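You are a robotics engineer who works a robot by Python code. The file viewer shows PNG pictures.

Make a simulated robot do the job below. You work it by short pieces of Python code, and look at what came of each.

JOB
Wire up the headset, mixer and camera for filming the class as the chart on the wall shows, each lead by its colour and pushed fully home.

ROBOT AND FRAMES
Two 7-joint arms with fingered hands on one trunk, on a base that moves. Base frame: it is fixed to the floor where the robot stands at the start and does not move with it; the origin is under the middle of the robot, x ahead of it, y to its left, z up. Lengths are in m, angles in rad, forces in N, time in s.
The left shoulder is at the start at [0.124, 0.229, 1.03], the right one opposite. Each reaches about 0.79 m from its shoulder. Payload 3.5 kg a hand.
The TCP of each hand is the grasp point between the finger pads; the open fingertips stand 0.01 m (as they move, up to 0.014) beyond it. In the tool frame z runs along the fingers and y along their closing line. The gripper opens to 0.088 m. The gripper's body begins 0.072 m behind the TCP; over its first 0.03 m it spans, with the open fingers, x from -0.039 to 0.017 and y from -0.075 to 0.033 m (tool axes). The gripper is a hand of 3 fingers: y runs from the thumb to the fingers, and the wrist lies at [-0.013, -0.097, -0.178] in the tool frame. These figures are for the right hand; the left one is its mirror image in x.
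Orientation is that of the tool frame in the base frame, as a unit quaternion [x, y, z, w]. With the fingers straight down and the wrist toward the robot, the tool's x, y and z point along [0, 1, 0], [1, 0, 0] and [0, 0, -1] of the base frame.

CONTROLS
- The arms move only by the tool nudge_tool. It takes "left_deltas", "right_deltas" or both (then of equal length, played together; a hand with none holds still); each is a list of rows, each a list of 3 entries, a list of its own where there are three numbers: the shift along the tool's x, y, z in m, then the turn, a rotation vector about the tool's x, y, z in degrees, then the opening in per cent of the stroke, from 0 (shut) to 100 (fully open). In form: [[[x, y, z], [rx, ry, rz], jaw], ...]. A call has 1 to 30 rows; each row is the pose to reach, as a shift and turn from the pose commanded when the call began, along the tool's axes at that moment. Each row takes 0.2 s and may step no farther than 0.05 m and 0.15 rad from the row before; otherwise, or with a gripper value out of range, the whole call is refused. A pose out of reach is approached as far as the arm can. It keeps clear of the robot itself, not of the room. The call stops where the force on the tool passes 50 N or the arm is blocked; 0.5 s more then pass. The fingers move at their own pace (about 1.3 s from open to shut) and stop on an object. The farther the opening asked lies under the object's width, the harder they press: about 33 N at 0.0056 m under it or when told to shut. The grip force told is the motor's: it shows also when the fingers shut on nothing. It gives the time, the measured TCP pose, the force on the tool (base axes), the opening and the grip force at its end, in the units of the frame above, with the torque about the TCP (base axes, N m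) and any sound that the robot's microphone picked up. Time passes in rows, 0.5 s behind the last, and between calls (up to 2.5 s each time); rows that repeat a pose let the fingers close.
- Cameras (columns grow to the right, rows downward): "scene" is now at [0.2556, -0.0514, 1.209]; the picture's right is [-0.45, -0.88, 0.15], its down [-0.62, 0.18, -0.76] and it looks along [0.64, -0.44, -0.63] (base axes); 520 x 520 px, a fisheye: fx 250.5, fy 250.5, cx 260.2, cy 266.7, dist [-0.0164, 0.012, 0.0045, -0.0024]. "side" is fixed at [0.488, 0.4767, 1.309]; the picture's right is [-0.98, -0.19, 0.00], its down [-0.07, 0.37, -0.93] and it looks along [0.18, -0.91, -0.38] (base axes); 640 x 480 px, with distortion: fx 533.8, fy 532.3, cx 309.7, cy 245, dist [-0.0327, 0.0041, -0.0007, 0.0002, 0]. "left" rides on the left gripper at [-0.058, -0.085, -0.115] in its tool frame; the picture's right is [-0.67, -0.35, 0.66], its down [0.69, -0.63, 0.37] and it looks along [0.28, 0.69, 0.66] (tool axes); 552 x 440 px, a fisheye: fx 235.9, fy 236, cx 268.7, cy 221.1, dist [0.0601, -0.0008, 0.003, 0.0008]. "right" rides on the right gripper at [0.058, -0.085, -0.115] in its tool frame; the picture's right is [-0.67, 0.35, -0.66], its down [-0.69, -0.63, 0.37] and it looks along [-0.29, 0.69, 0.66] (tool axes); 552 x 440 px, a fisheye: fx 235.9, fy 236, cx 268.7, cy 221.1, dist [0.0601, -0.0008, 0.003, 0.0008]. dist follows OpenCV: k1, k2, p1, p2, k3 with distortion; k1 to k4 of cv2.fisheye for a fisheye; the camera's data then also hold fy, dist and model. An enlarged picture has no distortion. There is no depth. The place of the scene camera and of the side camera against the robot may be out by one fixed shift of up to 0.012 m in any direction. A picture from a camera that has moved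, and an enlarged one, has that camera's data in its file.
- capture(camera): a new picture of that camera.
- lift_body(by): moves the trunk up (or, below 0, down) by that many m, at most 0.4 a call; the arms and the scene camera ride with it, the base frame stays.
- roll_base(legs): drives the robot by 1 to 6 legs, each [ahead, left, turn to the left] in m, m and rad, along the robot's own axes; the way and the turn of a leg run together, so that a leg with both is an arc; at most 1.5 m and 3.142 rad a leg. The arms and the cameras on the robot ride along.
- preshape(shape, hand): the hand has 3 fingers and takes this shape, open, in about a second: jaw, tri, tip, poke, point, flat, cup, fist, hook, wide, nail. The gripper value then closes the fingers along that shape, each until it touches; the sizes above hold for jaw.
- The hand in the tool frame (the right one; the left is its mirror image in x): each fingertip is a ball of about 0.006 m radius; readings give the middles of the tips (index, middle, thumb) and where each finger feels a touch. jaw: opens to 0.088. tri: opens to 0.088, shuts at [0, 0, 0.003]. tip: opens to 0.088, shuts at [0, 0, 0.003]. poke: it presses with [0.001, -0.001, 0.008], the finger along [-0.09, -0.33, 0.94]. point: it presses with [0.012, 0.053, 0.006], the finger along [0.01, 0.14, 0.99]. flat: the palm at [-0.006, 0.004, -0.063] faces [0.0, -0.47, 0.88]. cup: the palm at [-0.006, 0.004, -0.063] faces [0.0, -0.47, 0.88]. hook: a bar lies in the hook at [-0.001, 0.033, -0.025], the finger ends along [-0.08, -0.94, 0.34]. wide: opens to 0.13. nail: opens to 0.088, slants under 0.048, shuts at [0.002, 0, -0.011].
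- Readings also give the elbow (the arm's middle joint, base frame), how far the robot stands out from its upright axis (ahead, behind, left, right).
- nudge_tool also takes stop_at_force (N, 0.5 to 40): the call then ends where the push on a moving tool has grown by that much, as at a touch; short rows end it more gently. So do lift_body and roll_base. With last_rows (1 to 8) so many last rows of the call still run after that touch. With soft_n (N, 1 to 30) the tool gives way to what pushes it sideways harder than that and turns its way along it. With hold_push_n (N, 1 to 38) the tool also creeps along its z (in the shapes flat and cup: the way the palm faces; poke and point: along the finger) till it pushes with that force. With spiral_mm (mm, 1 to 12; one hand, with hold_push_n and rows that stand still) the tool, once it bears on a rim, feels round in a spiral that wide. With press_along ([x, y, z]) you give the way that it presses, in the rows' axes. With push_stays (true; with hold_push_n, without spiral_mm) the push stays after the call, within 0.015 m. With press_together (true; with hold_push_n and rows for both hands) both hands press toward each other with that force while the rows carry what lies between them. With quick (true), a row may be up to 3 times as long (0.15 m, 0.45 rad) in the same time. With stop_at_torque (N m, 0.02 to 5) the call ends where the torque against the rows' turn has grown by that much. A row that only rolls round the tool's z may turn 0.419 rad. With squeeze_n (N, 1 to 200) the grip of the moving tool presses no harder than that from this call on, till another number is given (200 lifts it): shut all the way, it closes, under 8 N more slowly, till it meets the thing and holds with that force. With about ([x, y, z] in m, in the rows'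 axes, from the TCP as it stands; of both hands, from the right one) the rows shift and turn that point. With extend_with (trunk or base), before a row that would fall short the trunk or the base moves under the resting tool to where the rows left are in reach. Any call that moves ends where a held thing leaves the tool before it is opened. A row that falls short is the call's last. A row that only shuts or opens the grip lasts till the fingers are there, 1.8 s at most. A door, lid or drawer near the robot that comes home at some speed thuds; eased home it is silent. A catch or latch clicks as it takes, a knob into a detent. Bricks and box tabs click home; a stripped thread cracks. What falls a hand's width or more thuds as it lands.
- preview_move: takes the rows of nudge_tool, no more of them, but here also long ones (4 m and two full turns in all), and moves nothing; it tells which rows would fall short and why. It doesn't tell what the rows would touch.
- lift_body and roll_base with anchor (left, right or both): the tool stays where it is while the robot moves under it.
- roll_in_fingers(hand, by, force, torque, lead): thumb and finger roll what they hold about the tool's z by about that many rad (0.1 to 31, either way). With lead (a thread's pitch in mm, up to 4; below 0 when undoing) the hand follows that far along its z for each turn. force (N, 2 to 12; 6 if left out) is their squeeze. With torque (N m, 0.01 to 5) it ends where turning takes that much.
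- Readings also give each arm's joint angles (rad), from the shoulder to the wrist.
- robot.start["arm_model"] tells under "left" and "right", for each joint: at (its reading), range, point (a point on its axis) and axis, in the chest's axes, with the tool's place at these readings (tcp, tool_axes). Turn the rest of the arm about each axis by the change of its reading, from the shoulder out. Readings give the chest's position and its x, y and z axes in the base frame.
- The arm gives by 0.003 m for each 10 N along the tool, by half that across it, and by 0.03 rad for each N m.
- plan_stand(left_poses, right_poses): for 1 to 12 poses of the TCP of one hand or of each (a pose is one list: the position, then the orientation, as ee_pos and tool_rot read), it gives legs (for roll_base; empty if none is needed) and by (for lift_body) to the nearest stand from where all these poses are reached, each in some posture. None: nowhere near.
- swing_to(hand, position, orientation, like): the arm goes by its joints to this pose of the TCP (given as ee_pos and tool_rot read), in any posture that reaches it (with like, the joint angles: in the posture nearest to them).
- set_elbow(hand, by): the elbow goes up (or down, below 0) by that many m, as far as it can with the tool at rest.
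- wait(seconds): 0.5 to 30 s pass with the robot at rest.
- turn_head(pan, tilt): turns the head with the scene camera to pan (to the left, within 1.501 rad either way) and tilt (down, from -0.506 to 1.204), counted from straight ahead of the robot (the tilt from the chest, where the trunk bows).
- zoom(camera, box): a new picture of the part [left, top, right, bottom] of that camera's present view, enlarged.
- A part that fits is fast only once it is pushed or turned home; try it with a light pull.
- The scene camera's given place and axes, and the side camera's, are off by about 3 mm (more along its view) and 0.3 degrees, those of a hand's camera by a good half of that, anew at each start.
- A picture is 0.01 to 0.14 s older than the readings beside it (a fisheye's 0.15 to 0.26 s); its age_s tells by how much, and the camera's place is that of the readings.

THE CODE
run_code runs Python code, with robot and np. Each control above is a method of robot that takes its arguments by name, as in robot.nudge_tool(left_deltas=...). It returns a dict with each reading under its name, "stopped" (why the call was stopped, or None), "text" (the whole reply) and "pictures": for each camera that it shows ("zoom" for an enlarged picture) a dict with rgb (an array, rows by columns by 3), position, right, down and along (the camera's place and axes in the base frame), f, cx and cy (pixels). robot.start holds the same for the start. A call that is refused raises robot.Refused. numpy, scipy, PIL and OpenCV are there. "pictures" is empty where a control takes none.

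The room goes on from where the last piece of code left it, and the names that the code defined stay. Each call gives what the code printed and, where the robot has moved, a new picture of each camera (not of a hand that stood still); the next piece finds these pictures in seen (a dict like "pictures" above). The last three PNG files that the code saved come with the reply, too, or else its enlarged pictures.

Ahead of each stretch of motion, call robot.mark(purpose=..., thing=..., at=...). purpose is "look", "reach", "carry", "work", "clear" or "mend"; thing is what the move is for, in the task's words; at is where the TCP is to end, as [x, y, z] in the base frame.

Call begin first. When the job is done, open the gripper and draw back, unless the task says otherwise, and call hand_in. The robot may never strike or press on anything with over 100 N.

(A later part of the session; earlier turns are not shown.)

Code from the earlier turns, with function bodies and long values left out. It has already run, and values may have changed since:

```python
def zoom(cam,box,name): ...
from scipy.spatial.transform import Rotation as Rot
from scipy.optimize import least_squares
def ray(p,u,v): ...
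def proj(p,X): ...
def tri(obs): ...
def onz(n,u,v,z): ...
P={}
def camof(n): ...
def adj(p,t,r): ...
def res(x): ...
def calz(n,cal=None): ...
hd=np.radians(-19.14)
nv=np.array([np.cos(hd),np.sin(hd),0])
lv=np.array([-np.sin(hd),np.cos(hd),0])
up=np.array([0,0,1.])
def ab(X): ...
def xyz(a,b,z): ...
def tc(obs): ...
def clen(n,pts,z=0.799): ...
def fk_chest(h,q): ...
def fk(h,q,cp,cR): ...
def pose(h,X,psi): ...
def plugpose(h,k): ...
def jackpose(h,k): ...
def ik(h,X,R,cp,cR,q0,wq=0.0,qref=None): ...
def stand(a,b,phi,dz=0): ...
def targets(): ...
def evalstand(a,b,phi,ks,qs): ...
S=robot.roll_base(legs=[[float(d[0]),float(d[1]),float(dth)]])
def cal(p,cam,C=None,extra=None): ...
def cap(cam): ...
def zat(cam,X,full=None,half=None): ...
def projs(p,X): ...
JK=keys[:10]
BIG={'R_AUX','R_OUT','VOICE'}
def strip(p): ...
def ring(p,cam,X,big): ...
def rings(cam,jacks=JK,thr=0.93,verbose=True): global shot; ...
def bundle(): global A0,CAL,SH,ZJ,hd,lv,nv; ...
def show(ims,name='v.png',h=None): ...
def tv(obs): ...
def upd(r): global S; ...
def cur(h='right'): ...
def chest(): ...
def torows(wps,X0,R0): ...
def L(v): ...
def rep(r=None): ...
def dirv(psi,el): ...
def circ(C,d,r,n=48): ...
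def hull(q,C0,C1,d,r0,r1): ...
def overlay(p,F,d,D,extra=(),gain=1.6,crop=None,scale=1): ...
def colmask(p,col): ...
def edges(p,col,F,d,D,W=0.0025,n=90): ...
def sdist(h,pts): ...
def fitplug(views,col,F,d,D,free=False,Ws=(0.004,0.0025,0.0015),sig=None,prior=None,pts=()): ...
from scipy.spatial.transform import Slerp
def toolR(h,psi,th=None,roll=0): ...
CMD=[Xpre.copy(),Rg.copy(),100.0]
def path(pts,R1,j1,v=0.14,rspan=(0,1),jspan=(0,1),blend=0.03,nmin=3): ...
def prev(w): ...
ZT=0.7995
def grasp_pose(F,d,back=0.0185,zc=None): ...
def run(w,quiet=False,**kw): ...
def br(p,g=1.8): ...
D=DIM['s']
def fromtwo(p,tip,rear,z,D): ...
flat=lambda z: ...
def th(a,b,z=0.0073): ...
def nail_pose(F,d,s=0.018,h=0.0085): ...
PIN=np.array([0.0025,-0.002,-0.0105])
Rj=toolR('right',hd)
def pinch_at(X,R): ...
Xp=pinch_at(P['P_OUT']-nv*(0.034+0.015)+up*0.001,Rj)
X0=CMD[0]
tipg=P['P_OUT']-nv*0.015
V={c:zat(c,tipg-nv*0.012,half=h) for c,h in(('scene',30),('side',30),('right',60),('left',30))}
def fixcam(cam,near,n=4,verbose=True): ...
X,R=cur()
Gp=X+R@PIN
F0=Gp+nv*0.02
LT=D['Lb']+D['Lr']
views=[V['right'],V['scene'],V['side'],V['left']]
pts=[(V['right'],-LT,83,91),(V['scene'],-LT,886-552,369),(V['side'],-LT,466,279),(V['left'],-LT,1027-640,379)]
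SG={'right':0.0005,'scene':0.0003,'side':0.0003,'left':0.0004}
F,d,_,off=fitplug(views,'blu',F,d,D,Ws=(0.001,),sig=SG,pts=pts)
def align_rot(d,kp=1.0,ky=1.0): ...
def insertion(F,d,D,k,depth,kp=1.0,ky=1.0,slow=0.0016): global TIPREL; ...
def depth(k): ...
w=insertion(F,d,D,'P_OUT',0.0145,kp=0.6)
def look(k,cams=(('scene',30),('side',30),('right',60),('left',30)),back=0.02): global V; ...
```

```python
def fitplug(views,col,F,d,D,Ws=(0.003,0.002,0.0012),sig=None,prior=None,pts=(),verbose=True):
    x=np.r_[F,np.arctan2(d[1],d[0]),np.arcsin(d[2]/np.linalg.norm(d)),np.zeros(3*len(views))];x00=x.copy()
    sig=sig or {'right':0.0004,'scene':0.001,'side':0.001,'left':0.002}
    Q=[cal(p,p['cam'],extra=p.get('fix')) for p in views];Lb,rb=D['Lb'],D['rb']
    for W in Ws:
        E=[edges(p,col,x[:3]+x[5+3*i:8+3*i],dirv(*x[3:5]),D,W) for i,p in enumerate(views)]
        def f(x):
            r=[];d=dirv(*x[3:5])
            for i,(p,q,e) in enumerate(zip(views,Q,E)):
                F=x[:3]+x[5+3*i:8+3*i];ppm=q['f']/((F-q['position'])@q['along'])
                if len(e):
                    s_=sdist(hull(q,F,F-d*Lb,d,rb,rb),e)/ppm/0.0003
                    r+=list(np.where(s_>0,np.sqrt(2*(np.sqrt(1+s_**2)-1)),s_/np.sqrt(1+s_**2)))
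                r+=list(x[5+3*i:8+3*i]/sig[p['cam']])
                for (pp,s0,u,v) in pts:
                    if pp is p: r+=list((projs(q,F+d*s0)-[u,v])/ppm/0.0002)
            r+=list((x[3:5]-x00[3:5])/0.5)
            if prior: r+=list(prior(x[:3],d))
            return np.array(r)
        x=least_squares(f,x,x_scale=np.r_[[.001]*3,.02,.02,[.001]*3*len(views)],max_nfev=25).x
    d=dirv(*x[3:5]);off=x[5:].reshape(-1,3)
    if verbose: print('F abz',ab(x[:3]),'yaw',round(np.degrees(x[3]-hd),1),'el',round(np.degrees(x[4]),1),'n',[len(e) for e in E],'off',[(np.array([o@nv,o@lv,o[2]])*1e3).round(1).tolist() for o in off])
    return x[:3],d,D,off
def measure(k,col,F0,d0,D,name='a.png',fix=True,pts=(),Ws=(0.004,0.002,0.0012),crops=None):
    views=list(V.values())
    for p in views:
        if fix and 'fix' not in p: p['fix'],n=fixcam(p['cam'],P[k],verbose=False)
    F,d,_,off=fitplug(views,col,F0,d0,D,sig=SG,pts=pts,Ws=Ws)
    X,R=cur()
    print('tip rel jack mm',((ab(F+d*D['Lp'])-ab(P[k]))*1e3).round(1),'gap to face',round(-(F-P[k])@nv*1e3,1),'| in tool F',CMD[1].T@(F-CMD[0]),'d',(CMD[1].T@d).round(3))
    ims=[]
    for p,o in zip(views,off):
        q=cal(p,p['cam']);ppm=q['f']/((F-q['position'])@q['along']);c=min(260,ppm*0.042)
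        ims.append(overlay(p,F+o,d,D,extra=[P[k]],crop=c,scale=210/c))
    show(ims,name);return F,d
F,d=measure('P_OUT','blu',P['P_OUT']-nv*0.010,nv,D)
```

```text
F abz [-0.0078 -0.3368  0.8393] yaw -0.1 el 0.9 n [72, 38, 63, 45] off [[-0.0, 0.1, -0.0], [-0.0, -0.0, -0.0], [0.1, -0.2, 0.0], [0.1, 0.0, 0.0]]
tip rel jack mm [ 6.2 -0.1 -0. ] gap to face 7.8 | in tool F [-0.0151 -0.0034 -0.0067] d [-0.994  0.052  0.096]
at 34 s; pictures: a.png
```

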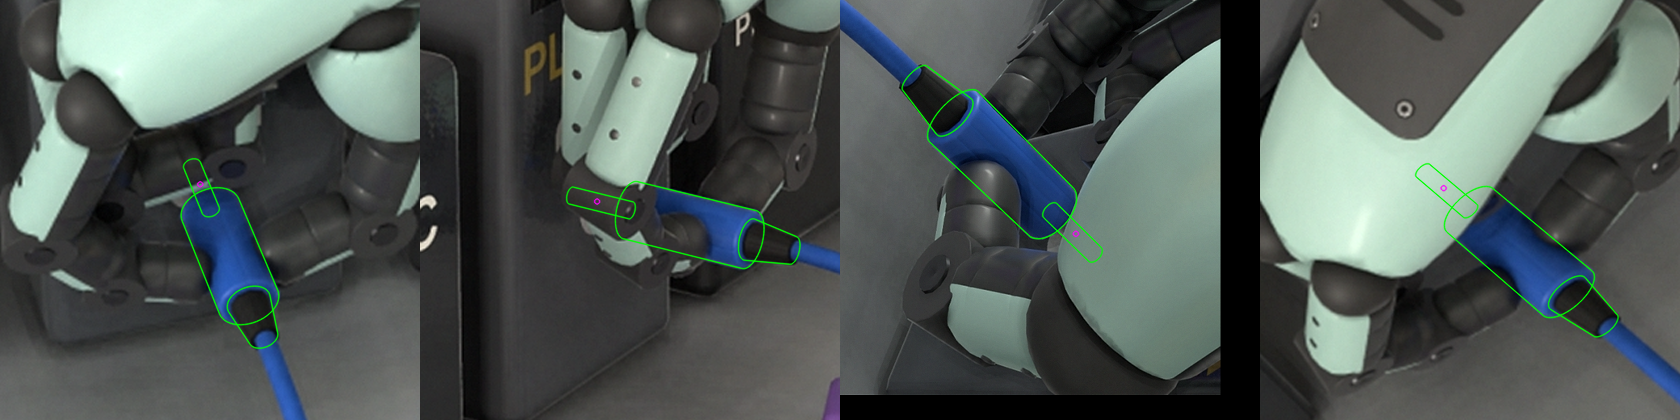

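```python
def push_rows(dist,tilt=0.0,step=0.0011):
    X0,R0,j0=CMD;G=X0+R0@PIN;n=int(np.ceil(dist/step));w=[]
    for i in range(1,n+1):
        R=Rot.from_rotvec(-lv*np.radians(tilt)*min(1,i/(0.6*n))).as_matrix()@R0
        w.append((G+nv*dist*i/n-R@PIN,R,j0))
    return w
r=run(push_rows(0.0105,tilt=3),stop_at_force=11,squeeze_n=10)
look('P_OUT')
F,d=measure('P_OUT','blu',P['P_OUT']-nv*0.002,nv,D)
```

```text
t 36.5 stopped stopped in row 10 (right hand): the force on the tool changed by as much as was asked; the commanded pose now lies on the row's line, as far along as the tool got | abz [-0.0154 -0.3335  0.8309] F(a,b,z) [-4.9 -0.7  0.5] T [-0.01, -0.03, -0.04] gap 0.0056 grip 10.0
  q [1.429, 0.934, -0.794, 1.363, 2.143, -1.466, -0.515] elbow [-0.28 -0.58  0.96] tips [[0.0061, 0.0077, -0.0108], [-0.0074, -0.0018, -0.049], [0.0025, -0.0119, -0.0103]]
  > right_touch: [[0.0045, 0.003, -0.0104], -, [0.0037, -0.0079, -0.0112]]
  > right joints allow a turn about the tool's z of: [2.443, -1.396]
  > stopped in row 10 (right hand): the force on the tool changed by as much as was asked; the commanded pose now lies on the row's line, as far along as the tool got
  meas-cmd mm [ 0.  -0.9 -0.3] deg [ 0.05 -0.22 -0.09]
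F abz [-0.0045 -0.3365  0.8393] yaw -0.7 el 1.6 n [70, 35, 62, 45] off [[-0.1, -0.0, 0.0], [-0.0, 0.0, -0.1], [0.1, -0.1, 0.0], [0.1, 0.0, 0.1]]
tip rel jack mm [9.5 0.  0.1] gap to face 4.5 | in tool F [-0.0122 -0.0033 -0.0062] d [-0.99   0.043  0.132]
at 36 s; pictures: scene, right, side, a.png
```

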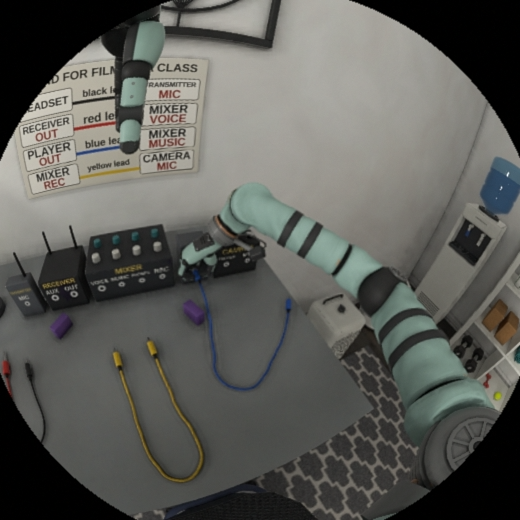

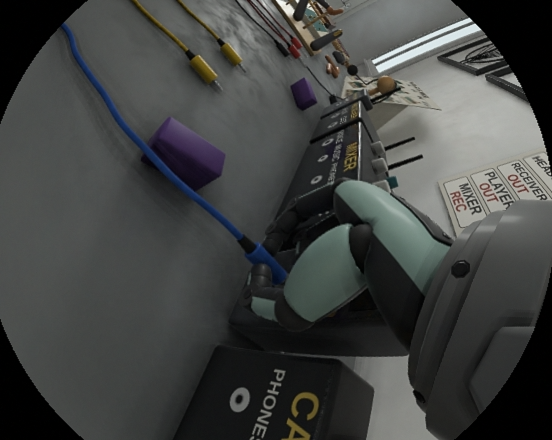

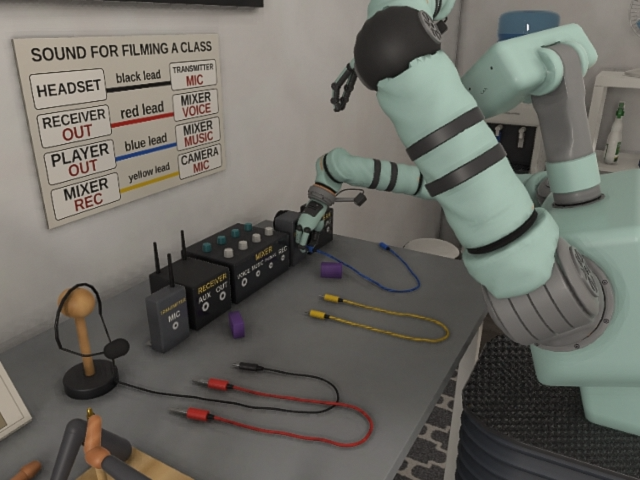

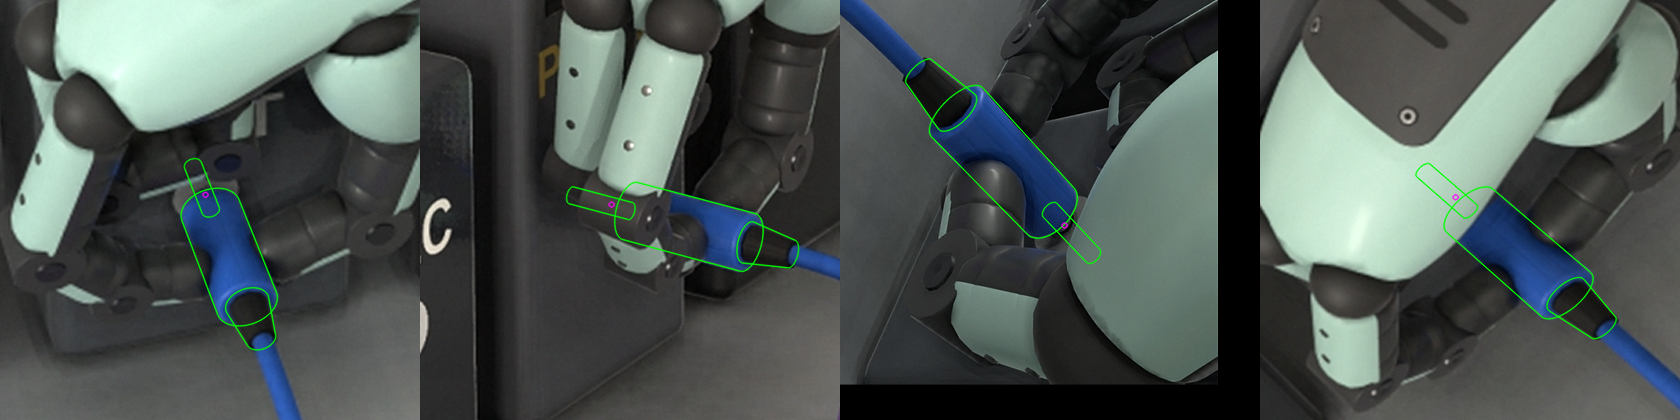

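```python
def push_rows(dist,tilt=0.0,step=0.0011,pin=None,dz=0.0,nt=6):
    pin=PIN if pin is None else pin
    X0,R0,j0=CMD;G=X0+R0@pin;n=int(np.ceil(dist/step));w=[]
    for i in range(1,n+1):
        u=min(1,i/nt);u=u*u*(3-2*u)
        R=Rot.from_rotvec(-lv*np.radians(tilt)*u).as_matrix()@R0
        w.append((G+nv*dist*i/n+up*dz*u-R@pin,R,j0))
    return w
w=push_rows(0.0105,tilt=14,step=0.0008,pin=np.array([0.0043,-0.002,-0.0100]),dz=0.0005,nt=7)
prev(w)
r=run(w,stop_at_force=17,squeeze_n=18)
look('P_OUT')
F,d=measure('P_OUT','blu',P['P_OUT']-nv*0.002,nv,D)
```

```text
preview: every row is in reach
t 39.6 stopped None | abz [-0.0058 -0.3334  0.8319] F(a,b,z) [-17.5  -1.3  -2.7] T [-0.01, -0.1, 0.11] gap 0.0055 grip 17.7
  q [1.328, 0.974, -0.73, 1.534, 1.894, -1.26, -0.597] elbow [-0.3  -0.6   0.94] tips [[0.003, 0.0068, -0.0103], [-0.0074, -0.0018, -0.049], [0.0048, -0.0119, -0.012]]
  > right_touch: [[0.0001, 0.0042, -0.0069], [-0.0139, 0.0213, -0.0228], [0.0054, -0.0077, -0.0109]]
  > right joints allow a turn about the tool's z of: [3.491, -3.491]
  > heard: snap
  meas-cmd mm [-2.9 -0.8 -1.5] deg [ 0.15 -0.06 -0.24]
F abz [-0.0004 -0.3364  0.8398] yaw -2.5 el 0.5 n [67, 42, 53, 23] off [[-0.0, -0.0, 0.1], [-0.0, 0.1, -0.1], [-0.0, -0.1, 0.0], [0.1, -0.0, 0.1]]
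tip rel jack mm [13.6 -0.3  0.3] gap to face 0.4 | in tool F [-0.005  -0.0035 -0.0049] d [-0.922  0.008  0.386]
at 40 s; pictures: scene, right, side, a.png
```

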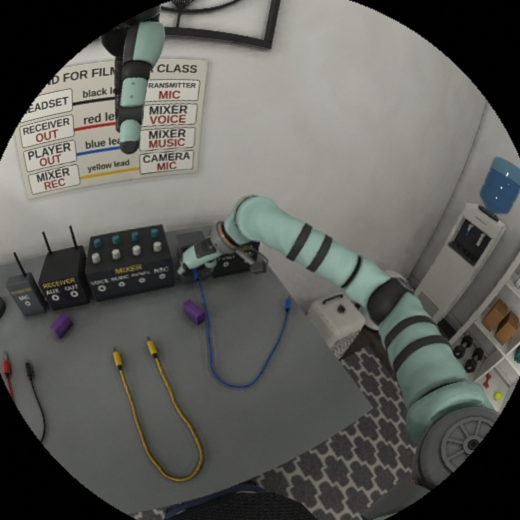

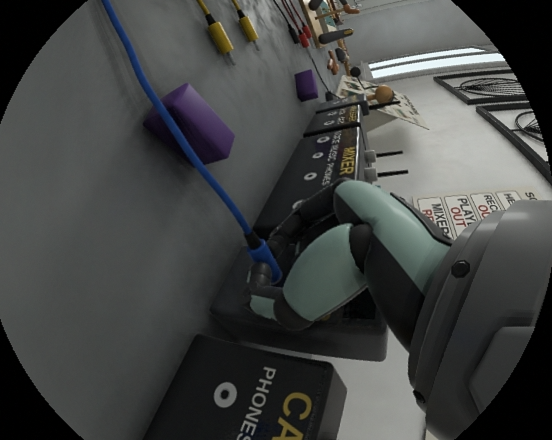

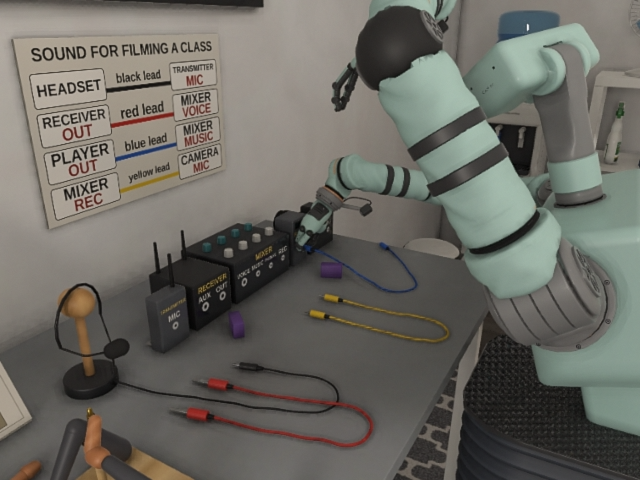

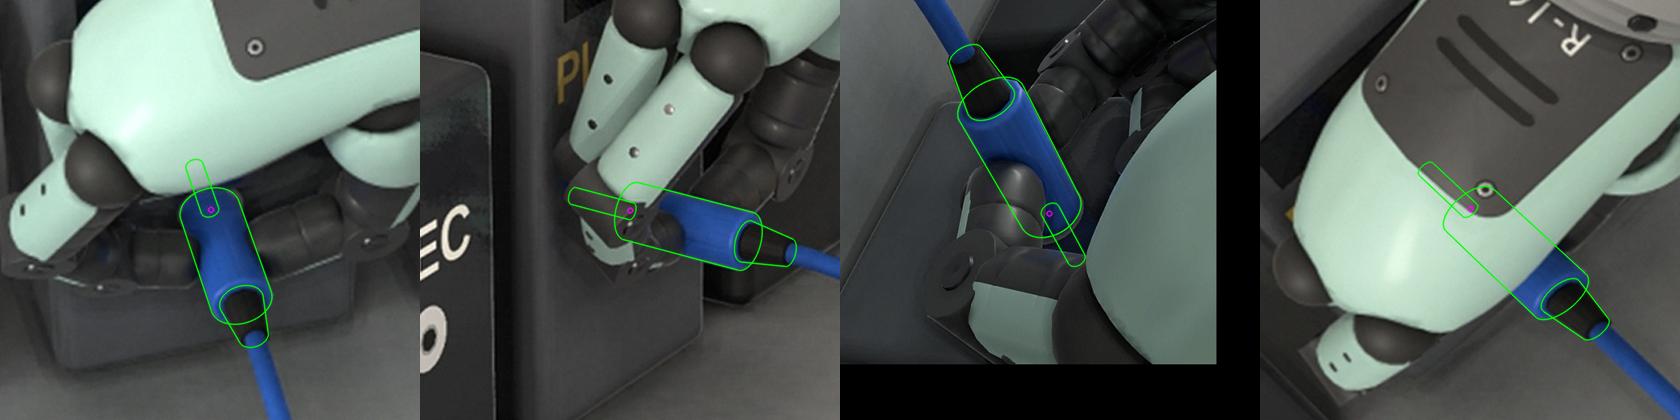

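```python
X0,R0,j0=CMD
w=[(X0-nv*s,R0,j0) for s in(0.002,0.004,0.0052,0.0052,0.0052)]
r=run(w,squeeze_n=10)
look('P_OUT')
F,d=measure('P_OUT','blu',P['P_OUT']-nv*0.001,nv,D)
```

```text
t 40.6 stopped None | abz [-0.0068 -0.3357  0.8324] F(a,b,z) [-4.3 -0.9  0.6] T [-0.01, -0.05, -0.02] gap 0.0055 grip 10.2
  q [1.325, 0.983, -0.726, 1.548, 1.89, -1.258, -0.586] elbow [-0.3  -0.6   0.94] tips [[0.0066, 0.007, -0.0097], [-0.0074, -0.0018, -0.049], [0.0048, -0.0112, -0.0117]]
  > right_mean force: [-4.86, 1.63, -0.55]
  > right_touch: [[0.0065, 0.0041, -0.0097], [-0.0147, 0.0209, -0.0233], [0.0055, -0.0074, -0.0108]]
  > right joints allow a turn about the tool's z of: [3.491, -3.665]
  meas-cmd mm [ 1.3 -3.1 -1. ] deg [ 0.07 -0.16  0.03]
F abz [-0.0007 -0.3364  0.8397] yaw -1.9 el -0.1 n [66, 35, 52, 25] off [[-0.0, -0.0, 0.0], [-0.0, 0.0, -0.1], [-0.0, -0.1, 0.1], [0.1, -0.0, 0.1]]
tip rel jack mm [13.3 -0.1  0.1] gap to face 0.7 | in tool F [-0.0095 -0.0033 -0.0029] d [-0.918  0.02   0.396]
at 41 s; pictures: scene, side, a.png
```

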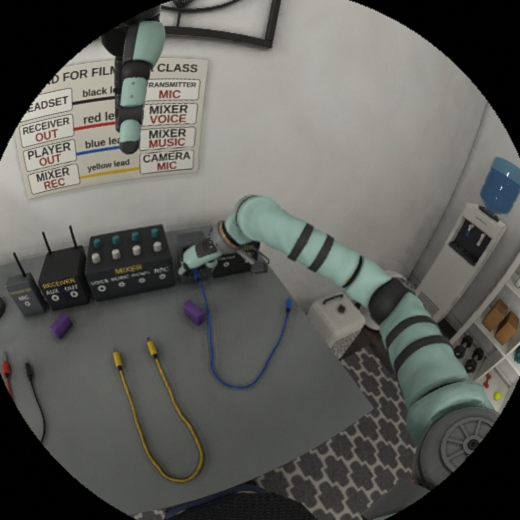

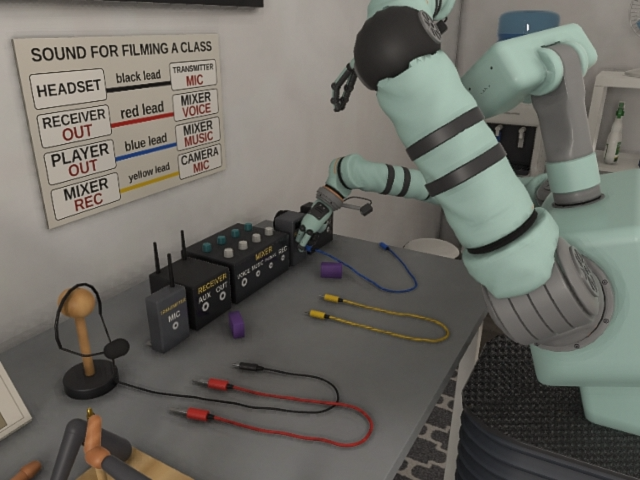

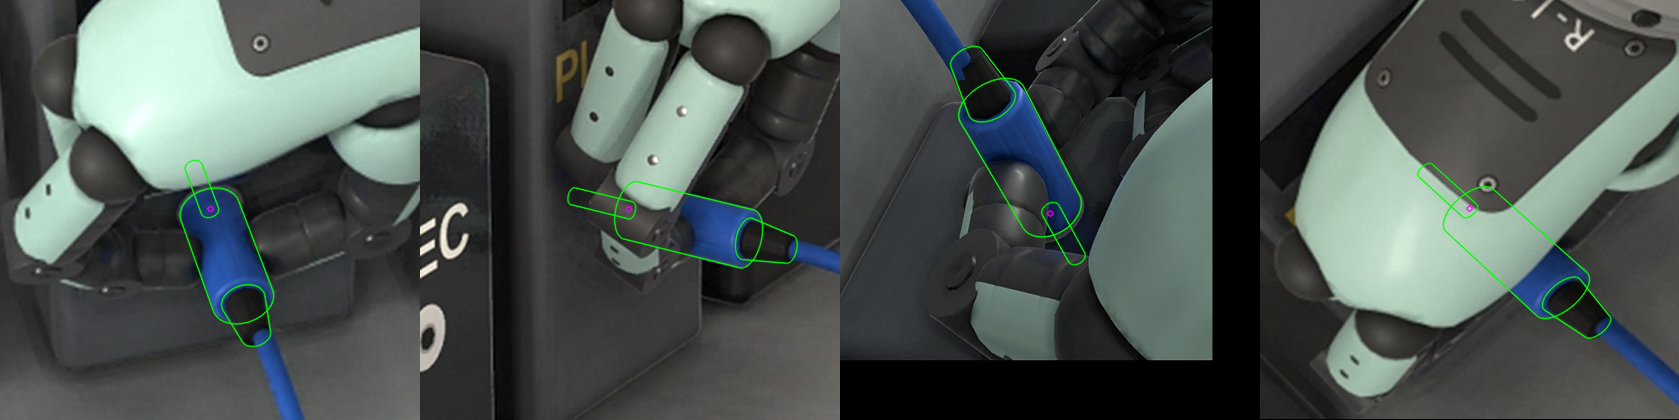

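```python
X0,R0,j0=CMD
w=[(X0-nv*s,R0,j0) for s in(0.0015,0.003,0.0035,0.0035)]
r=run(w)
look('P_OUT')
F,d=measure('P_OUT','blu',P['P_OUT']-nv*0.001,nv,D)
```

```text
t 41.7 stopped None | abz [-0.0083 -0.3349  0.8313] F(a,b,z) [ 4.4 -0.7  1.5] T [0.03, 0.06, -0.01] gap 0.0046 grip 10.1
  q [1.319, 0.991, -0.726, 1.566, 1.887, -1.253, -0.576] elbow [-0.3  -0.6   0.94] tips [[0.0048, 0.0073, -0.0098], [-0.0074, -0.0018, -0.049], [0.0033, -0.0121, -0.0113]]
  > right_touch: [[0.0047, 0.0041, -0.0087], -, [0.005, -0.0082, -0.0103]]
  > right joints allow a turn about the tool's z of: [3.316, -3.665]
  meas-cmd mm [ 3.2 -2.3 -2.1] deg [ 0.07 -0.16  0.03]
F abz [-0.0005 -0.3366  0.8394] yaw 0.7 el 1.1 n [68, 30, 52, 21] off [[-0.1, -0.1, -0.0], [0.0, 0.1, -0.1], [-0.1, -0.1, 0.1], [0.2, 0.1, 0.1]]
tip rel jack mm [13.4  0.3  0.1] gap to face 0.5 | in tool F [-0.0127 -0.0033 -0.0011] d [-0.924  0.066  0.376]
at 42 s; pictures: scene, side, a.png
```

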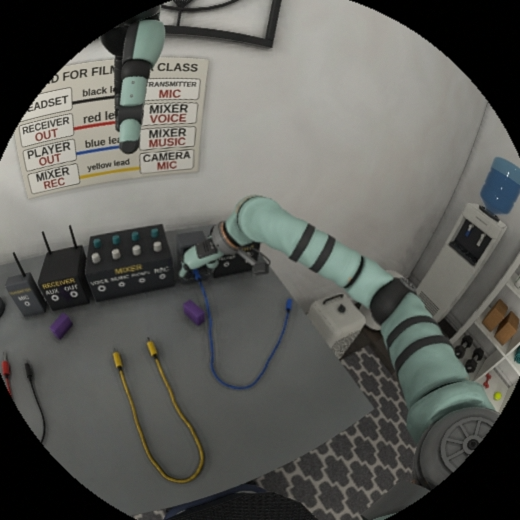

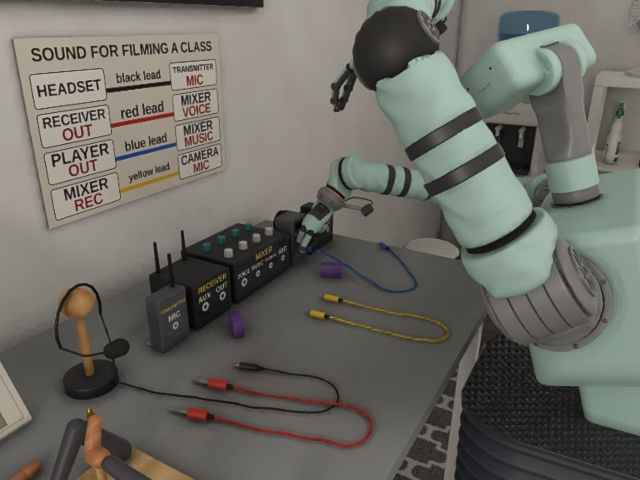

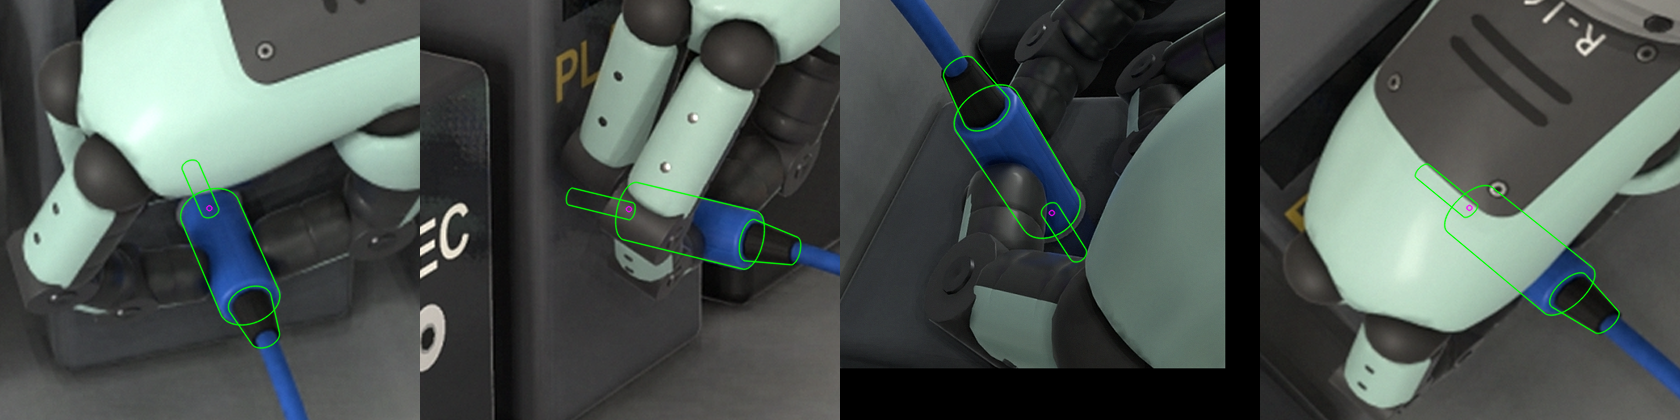

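```python
def locate(col,F0,d0,D,cams=(('scene',35),('side',30),('left',35)),z=None,name='a.png',Ws=(0.005,0.003,0.0015),near=None):
    global V
    V={c:zat(c,F0-d0*0.012,half=h) for c,h in cams};V={c:p for c,p in V.items() if p is not None};views=list(V.values())
    for p in views: p['fix'],n=fixcam(p['cam'],F0 if near is None else near,verbose=False)
    z=ZT+0.0003+D['rb'] if z is None else z
    F,d,_,off=fitplug(views,col,F0,d0,D,Ws=Ws,sig={'right':0.001,'scene':0.0006,'side':0.0006,'left':0.001},prior=lambda F,d:[(F[2]-z)/0.001,d[2]/0.02])
    ims=[]
    for p,o in zip(views,off):
        q=cal(p,p['cam']);ppm=q['f']/((F-q['position'])@q['along']);c=min(260,ppm*0.05)
        ims.append(overlay(p,F+o,d,D,crop=c,scale=210/c))
    show(ims,name);return F,d
def guess(k,D):
    d=P[k+'_tip']-P[k+'_rear'];d[2]=0;d/=np.linalg.norm(d);F=P[k+'_tip']-d*D['Lp']+np.array([0.0005,0.0012,0]);F[2]=ZT+D['rb'];return F,d
FyR,dyR=locate('yel',*guess('yelR',D),D)
FyL,dyL=locate('yel',*guess('yelL',D),D,name='b.png')
```

```text
F abz [-0.1365 -0.2066  0.8061] yaw 6.3 el 0.1 n [79, 83, 85] off [[-0.0, -0.2, 0.1], [-0.1, 0.2, -0.2], [0.3, -0.2, 0.6]]
F abz [-0.1443 -0.1371  0.8063] yaw 6.3 el 0.1 n [79, 82, 86] off [[-0.0, -0.2, 0.1], [-0.1, 0.4, -0.3], [0.3, -0.4, 1.0]]
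at 42 s; pictures: a.png, b.png
```

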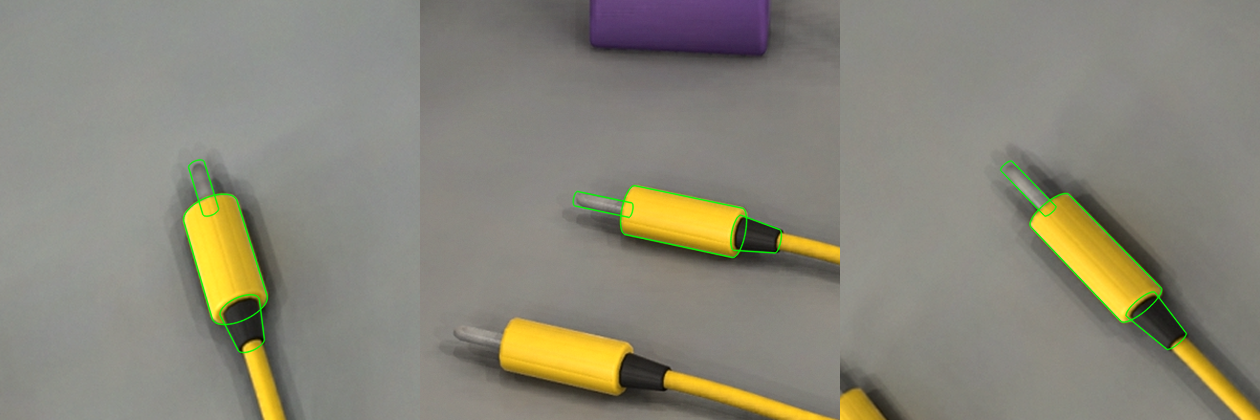

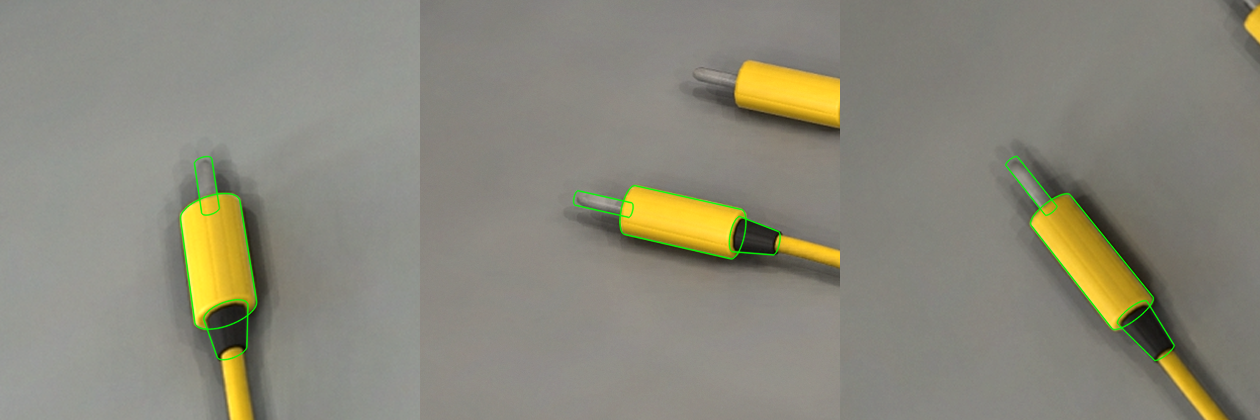

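```python
def release(j=26):
    X0,R0,j0=CMD
    return run([(X0,R0,j)],quiet=True)
def reach_plug(F,d,thing,s=0.021,j=26,via=(),lift=0.045,h=0.0095,v=0.11,above=0.04):
    Xg,Rg=nail_pose(F,d,s=s,h=h);X0=CMD[0]
    w=path([X0+up*lift-nv*0.018]+list(via)+[Xg+up*above,Xg+up*0.004],Rg,j,v=v,blend=0.025,rspan=(0.15,0.85),jspan=(0.2,0.7))
    w+=[(Xg+up*0.002,Rg,j),(Xg,Rg,j)]
    prev(w)
    robot.mark(purpose='reach',thing=thing,at=L(Xg))
    return run(w)
robot.mark(purpose='clear',thing='blue lead',at=L(CMD[0]))
r=release();rep()
if not r['stopped'] and S['right_finger_gap']>0.017:
    r=reach_plug(FyR,dyR,'yellow lead')
    V={c:zat(c,FyR-dyR*0.015,half=h) for c,h in(('scene',30),('side',30),('right',50))}
    show([overlay(V[c],FyR,dyR,D) for c in('right','scene','side')],'b.png')
    look('P_OUT',cams=(('scene',30),('side',25),('left',30)))
    F,d=measure('P_OUT','blu',P['P_OUT']-nv*0.001,nv,D)
```

```text
t 43.4 stopped None | abz [-0.0084 -0.3354  0.8316] F(a,b,z) [-0.2  0.9  0.1] T [-0.03, 0.04, -0.01] gap 0.0229 grip 0.0
  q [1.321, 0.991, -0.726, 1.562, 1.888, -1.257, -0.579] elbow [-0.3  -0.6   0.94] tips [[0.0005, 0.0184, -0.0105], [-0.0074, -0.0027, -0.0405], [0.0021, -0.0169, -0.011]]
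  > right_mean force: [0.21, 0.03, 0.16]
  > right joints allow a turn about the tool's z of: [3.316, -3.665]
preview: every row is in reach
t 46.7 stopped None | abz [-0.1532 -0.2099  0.7964] F(a,b,z) [-0.5  0.6 -0.2] T [0.03, 0.01, 0.04] gap 0.0231 grip 0.0
  q [1.377, 0.859, -0.925, 1.881, 1.869, -1.306, -0.148] elbow [-0.28 -0.56  0.93] tips [[0.0005, 0.0184, -0.0105], [-0.0069, -0.0034, -0.0402], [0.0021, -0.0169, -0.011]]
  > right_touch: [[0.0041, 0.0157, -0.0041], -, -]
  > right joints allow a turn about the tool's z of: [1.92, -4.014]
  meas-cmd mm [ 1.1 -1.6 -1.4] deg [ 0.09 -0.32  0.1 ]
F abz [-0.0005 -0.3366  0.8392] yaw -0.3 el 1.5 n [0, 76, 72] off [[0.0, 0.0, -0.0], [-0.1, 0.0, -0.1], [0.1, -0.0, 0.2]]
tip rel jack mm [13.5  0.1  0. ] gap to face 0.5 | in tool F [-0.1433 -0.1443 -0.0217] d [-0.987 -0.114  0.113]
at 47 s; pictures: scene, right, side, b.png, a.png
```

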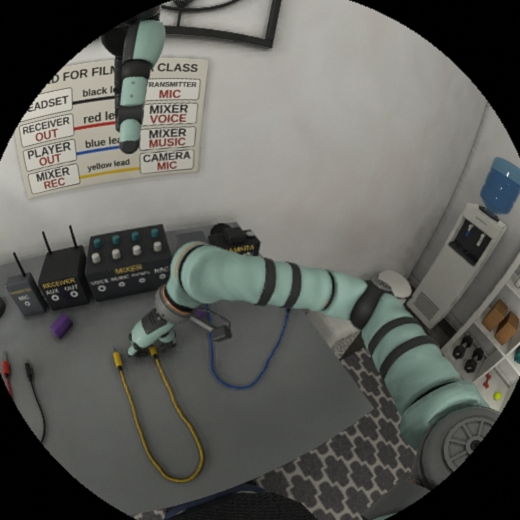

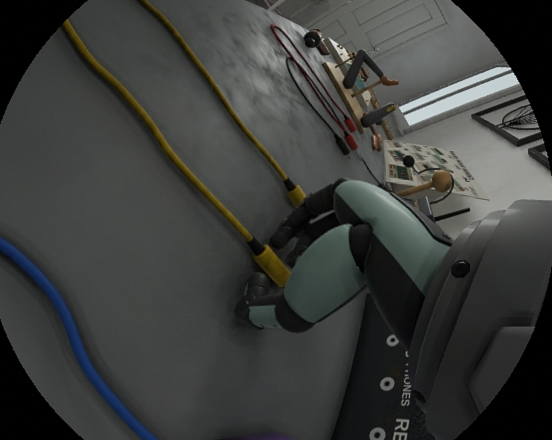

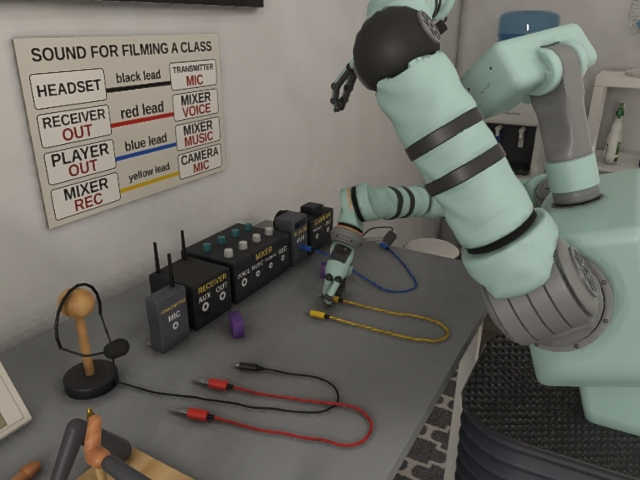

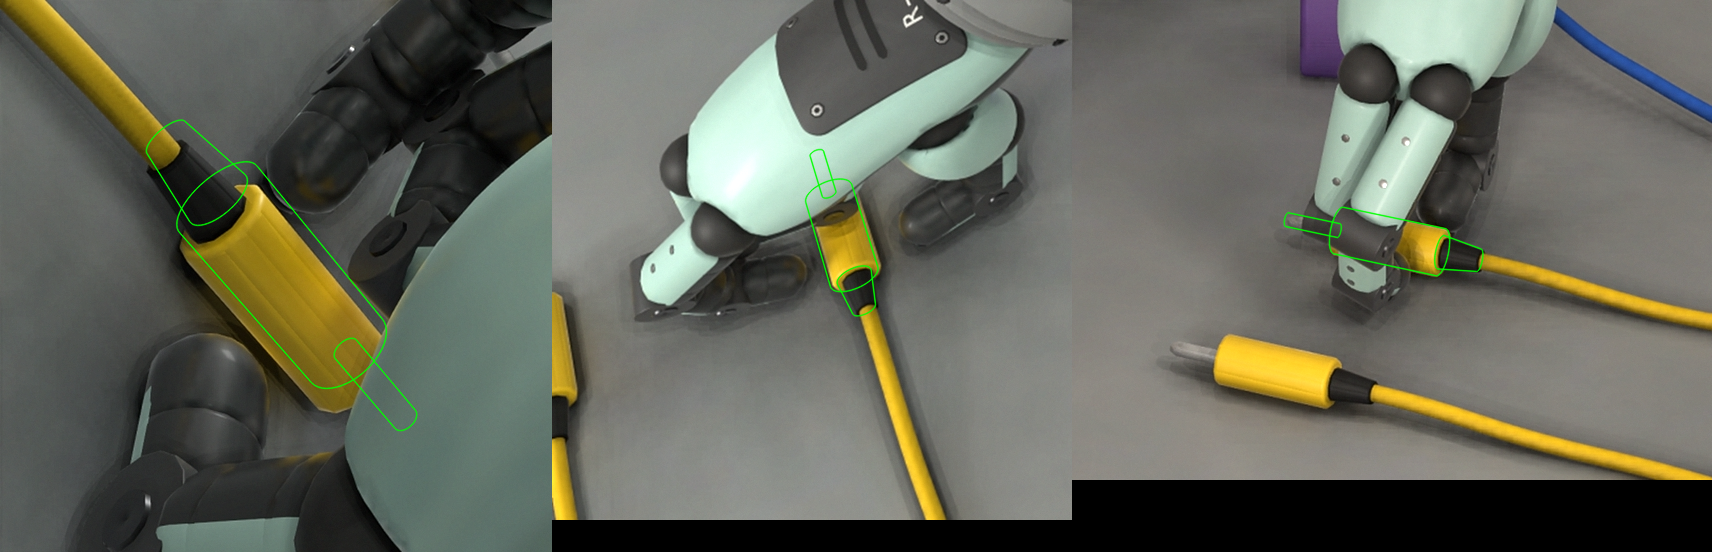

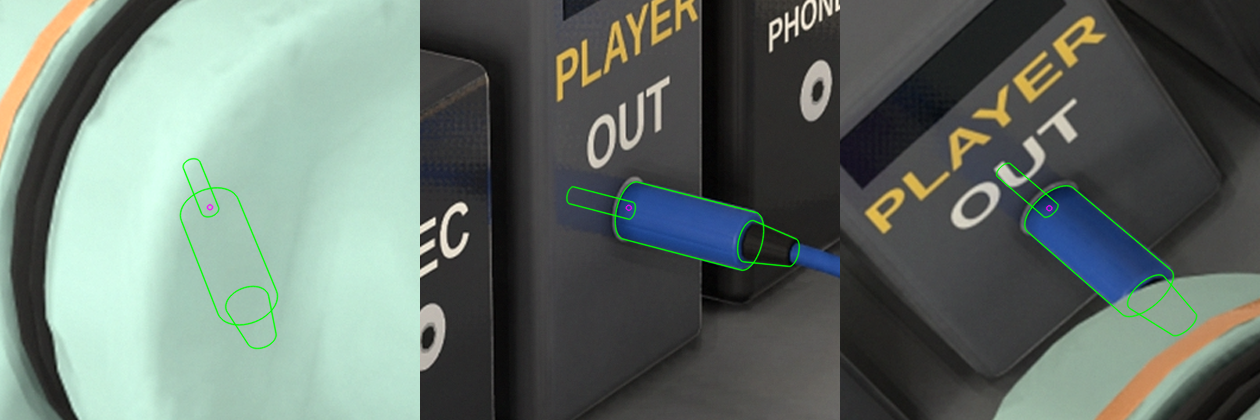

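```python
def pinch(sq=5):
    X0,R0,j0=CMD
    return run([(X0,R0,j0)]*2+[(X0,R0,0)]*2,hold_push_n=3,squeeze_n=sq)
def held(lo=0.004,hi=0.0105):
    t=np.array(S['right_fingertips']);sep=np.linalg.norm(t[0]-t[2]);print('tip separation',round(sep*1e3,1));return 0.0175<sep<0.03 and S['right_grasp_force']>2
def carry(k,thing,via=(),ahead=0.035,gap=0.013,lift=0.06,v=0.11,rspan=(0.15,0.85),R1=None):
    Rj=toolR('right',hd) if R1 is None else R1;Xp=pinch_at(P[k]-nv*(ahead+gap),Rj)
    robot.mark(purpose='carry',thing=thing,at=L(Xp))
    w=path([CMD[0]+up*lift]+list(via)+[Xp+up*0.012-nv*0.025,Xp],Rj,0,v=v,blend=0.04,rspan=rspan)
    prev(w);return run(w)
r=pinch()
if not r['stopped'] and held():
    r=carry('C_MIC','yellow lead',via=[xyz(-0.18,-0.30,0.865),xyz(-0.17,-0.455,0.865)])
    held()
    look('C_MIC',back=0.03)
    F,d=measure('C_MIC','yel',P['C_MIC']-nv*0.027,nv,D)
```

```text
t 48.4 stopped None | abz [-0.1522 -0.2089  0.7961] F(a,b,z) [-0.5 -0.2  1.2] T [0.0, 0.02, 0.0] gap 0.009 grip 4.9
  q [1.379, 0.855, -0.927, 1.874, 1.874, -1.309, -0.15] elbow [-0.28 -0.57  0.93] tips [[0.0028, 0.0089, -0.0115], [-0.007, -0.003, -0.0416], [0.0028, -0.0127, -0.0123]]
  > right_mean force: [0.19, 0.88, 2.45]
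  > right_touch: [[0.0027, 0.0044, -0.0091], -, [0.002, -0.0085, -0.0124]]
  > right joints allow a turn about the tool's z of: [1.92, -4.014]
  meas-cmd mm [0. 0. 0.] deg [0. 0. 0.]
tip separation 21.6
preview: every row is in reach
t 52.8 stopped None | abz [-0.0442 -0.4664  0.828 ] F(a,b,z) [-0.6  0.8  0.1] T [0.0, 0.04, 0.01] gap 0.0062 grip 3.4
  q [1.271, 1.178, -0.691, 1.347, 2.417, -1.63, -0.75] elbow [-0.33 -0.64  0.97] tips [[0.0027, 0.008, -0.0099], [-0.0073, -0.003, -0.0468], [0.0021, -0.0122, -0.0112]]
  > right_touch: [[0.003, 0.0045, -0.0097], -, [0.002, -0.0077, -0.0101]]
  > right joints allow a turn about the tool's z of: [2.618, -0.873]
  meas-cmd mm [-0.1 -2.3 -1.5] deg [-0.08  0.1  -0.13]
tip separation 20.3
F abz [-0.0274 -0.4679  0.8364] yaw 0.4 el 1.1 n [49, 29, 49, 28] off [[-0.1, 0.1, -0.2], [0.1, -0.0, 0.2], [0.0, -0.6, -0.0], [0.1, 0.3, -0.0]]
tip rel jack mm [-13.4  -1.7  -2.9] gap to face 27.4 | in tool F [-0.0175 -0.0038 -0.0045] d [-0.993  0.007  0.119]
at 53 s; pictures: scene, right, side, a.png
```

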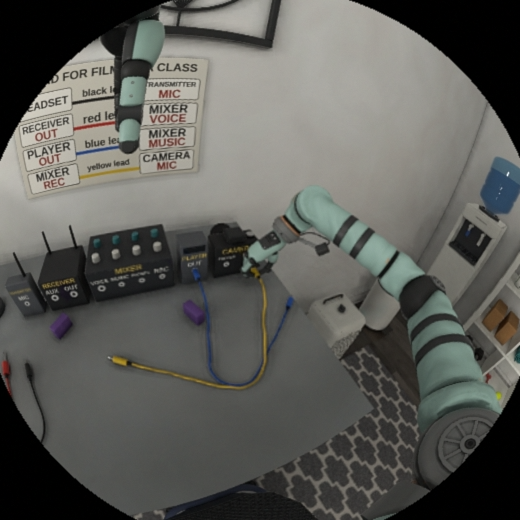

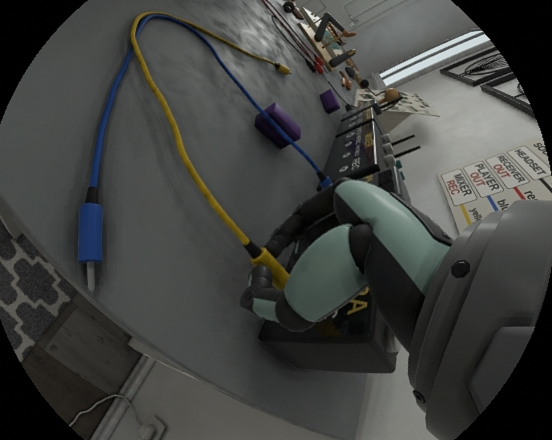

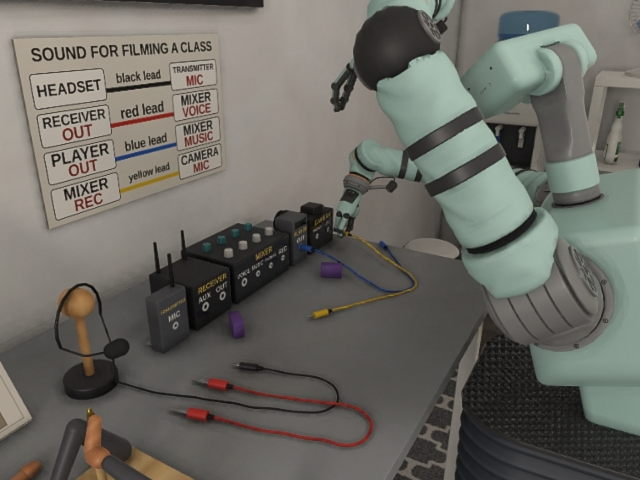

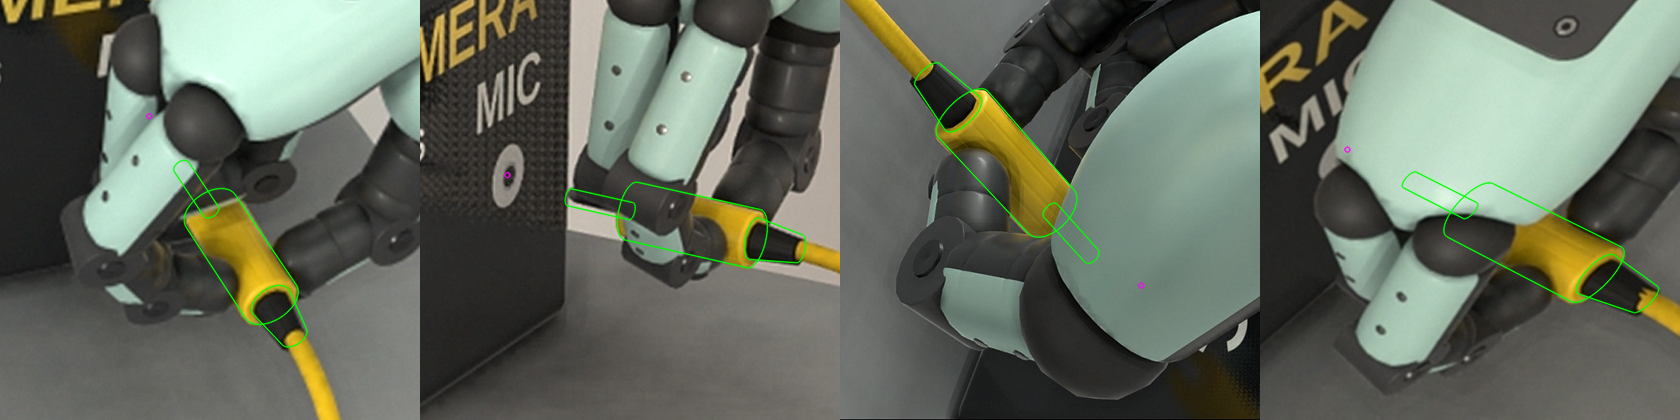

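```python
look('C_MIC',back=0.03)
F,d=measure('C_MIC','yel',F,d,D,Ws=(0.002,0.0012))
w=insertion(F,d,D,'C_MIC',0.006,kp=0.6)
robot.mark(purpose='work',thing='yellow lead into camera MIC',at=L(w[-1][0]+nv*0.008))
r=run(w,stop_at_force=4,squeeze_n=8)
print('tip (if no slip)',depth('C_MIC'))
look('C_MIC')
F,d=measure('C_MIC','yel',CMD[0]+CMD[1]@TIPREL-nv*0.014,nv,D)
```

```text
F abz [-0.0273 -0.4679  0.8364] yaw 0.4 el 1.2 n [49, 29, 49, 28] off [[-0.1, 0.1, -0.2], [0.1, -0.0, 0.2], [-0.0, -0.7, -0.0], [0.1, 0.3, -0.0]]
tip rel jack mm [-13.3  -1.7  -2.8] gap to face 27.3 | in tool F [-0.0175 -0.0038 -0.0045] d [-0.993  0.007  0.118]
t 55.8 stopped stopped in row 10 (right hand): the force on the tool changed by as much as was asked; the commanded pose now lies on the row's line, as far along as the tool got | abz [-0.0252 -0.4624  0.8309] F(a,b,z) [-4.2  0.1 -0.3] T [-0.04, -0.04, 0.0] gap 0.0061 grip 8.7
  q [1.339, 1.117, -0.716, 1.229, 2.419, -1.684, -0.749] elbow [-0.32 -0.63  0.96] tips [[0.0027, 0.0069, -0.0116], [-0.0069, -0.0015, -0.0493], [0.0028, -0.0122, -0.011]]
  > right_touch: [[0.0025, 0.0038, -0.0094], -, [0.0022, -0.0082, -0.011]]
  > right joints allow a turn about the tool's z of: [2.793, -0.873]
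  > stopped in row 10 (right hand): the force on the tool changed by as much as was asked; the commanded pose now lies on the row's line, as far along as the tool got
  meas-cmd mm [-0.  -0.2 -1.9] deg [0.04 0.15 0.07]
tip (if no slip) [5.5687 0.     0.    ]
F abz [-0.0098 -0.4655  0.8401] yaw -0.9 el -1.7 n [66, 31, 54, 38] off [[-0.0, 0.1, 0.0], [-0.0, 0.0, -0.0], [0.1, -0.8, 0.1], [0.0, 0.3, -0.1]]
tip rel jack mm [4.2 0.5 0.1] gap to face 9.8 | in tool F [-0.0162 -0.0031 -0.0053] d [-0.988 -0.009  0.156]
at 56 s; pictures: scene, right, side, a.png
```

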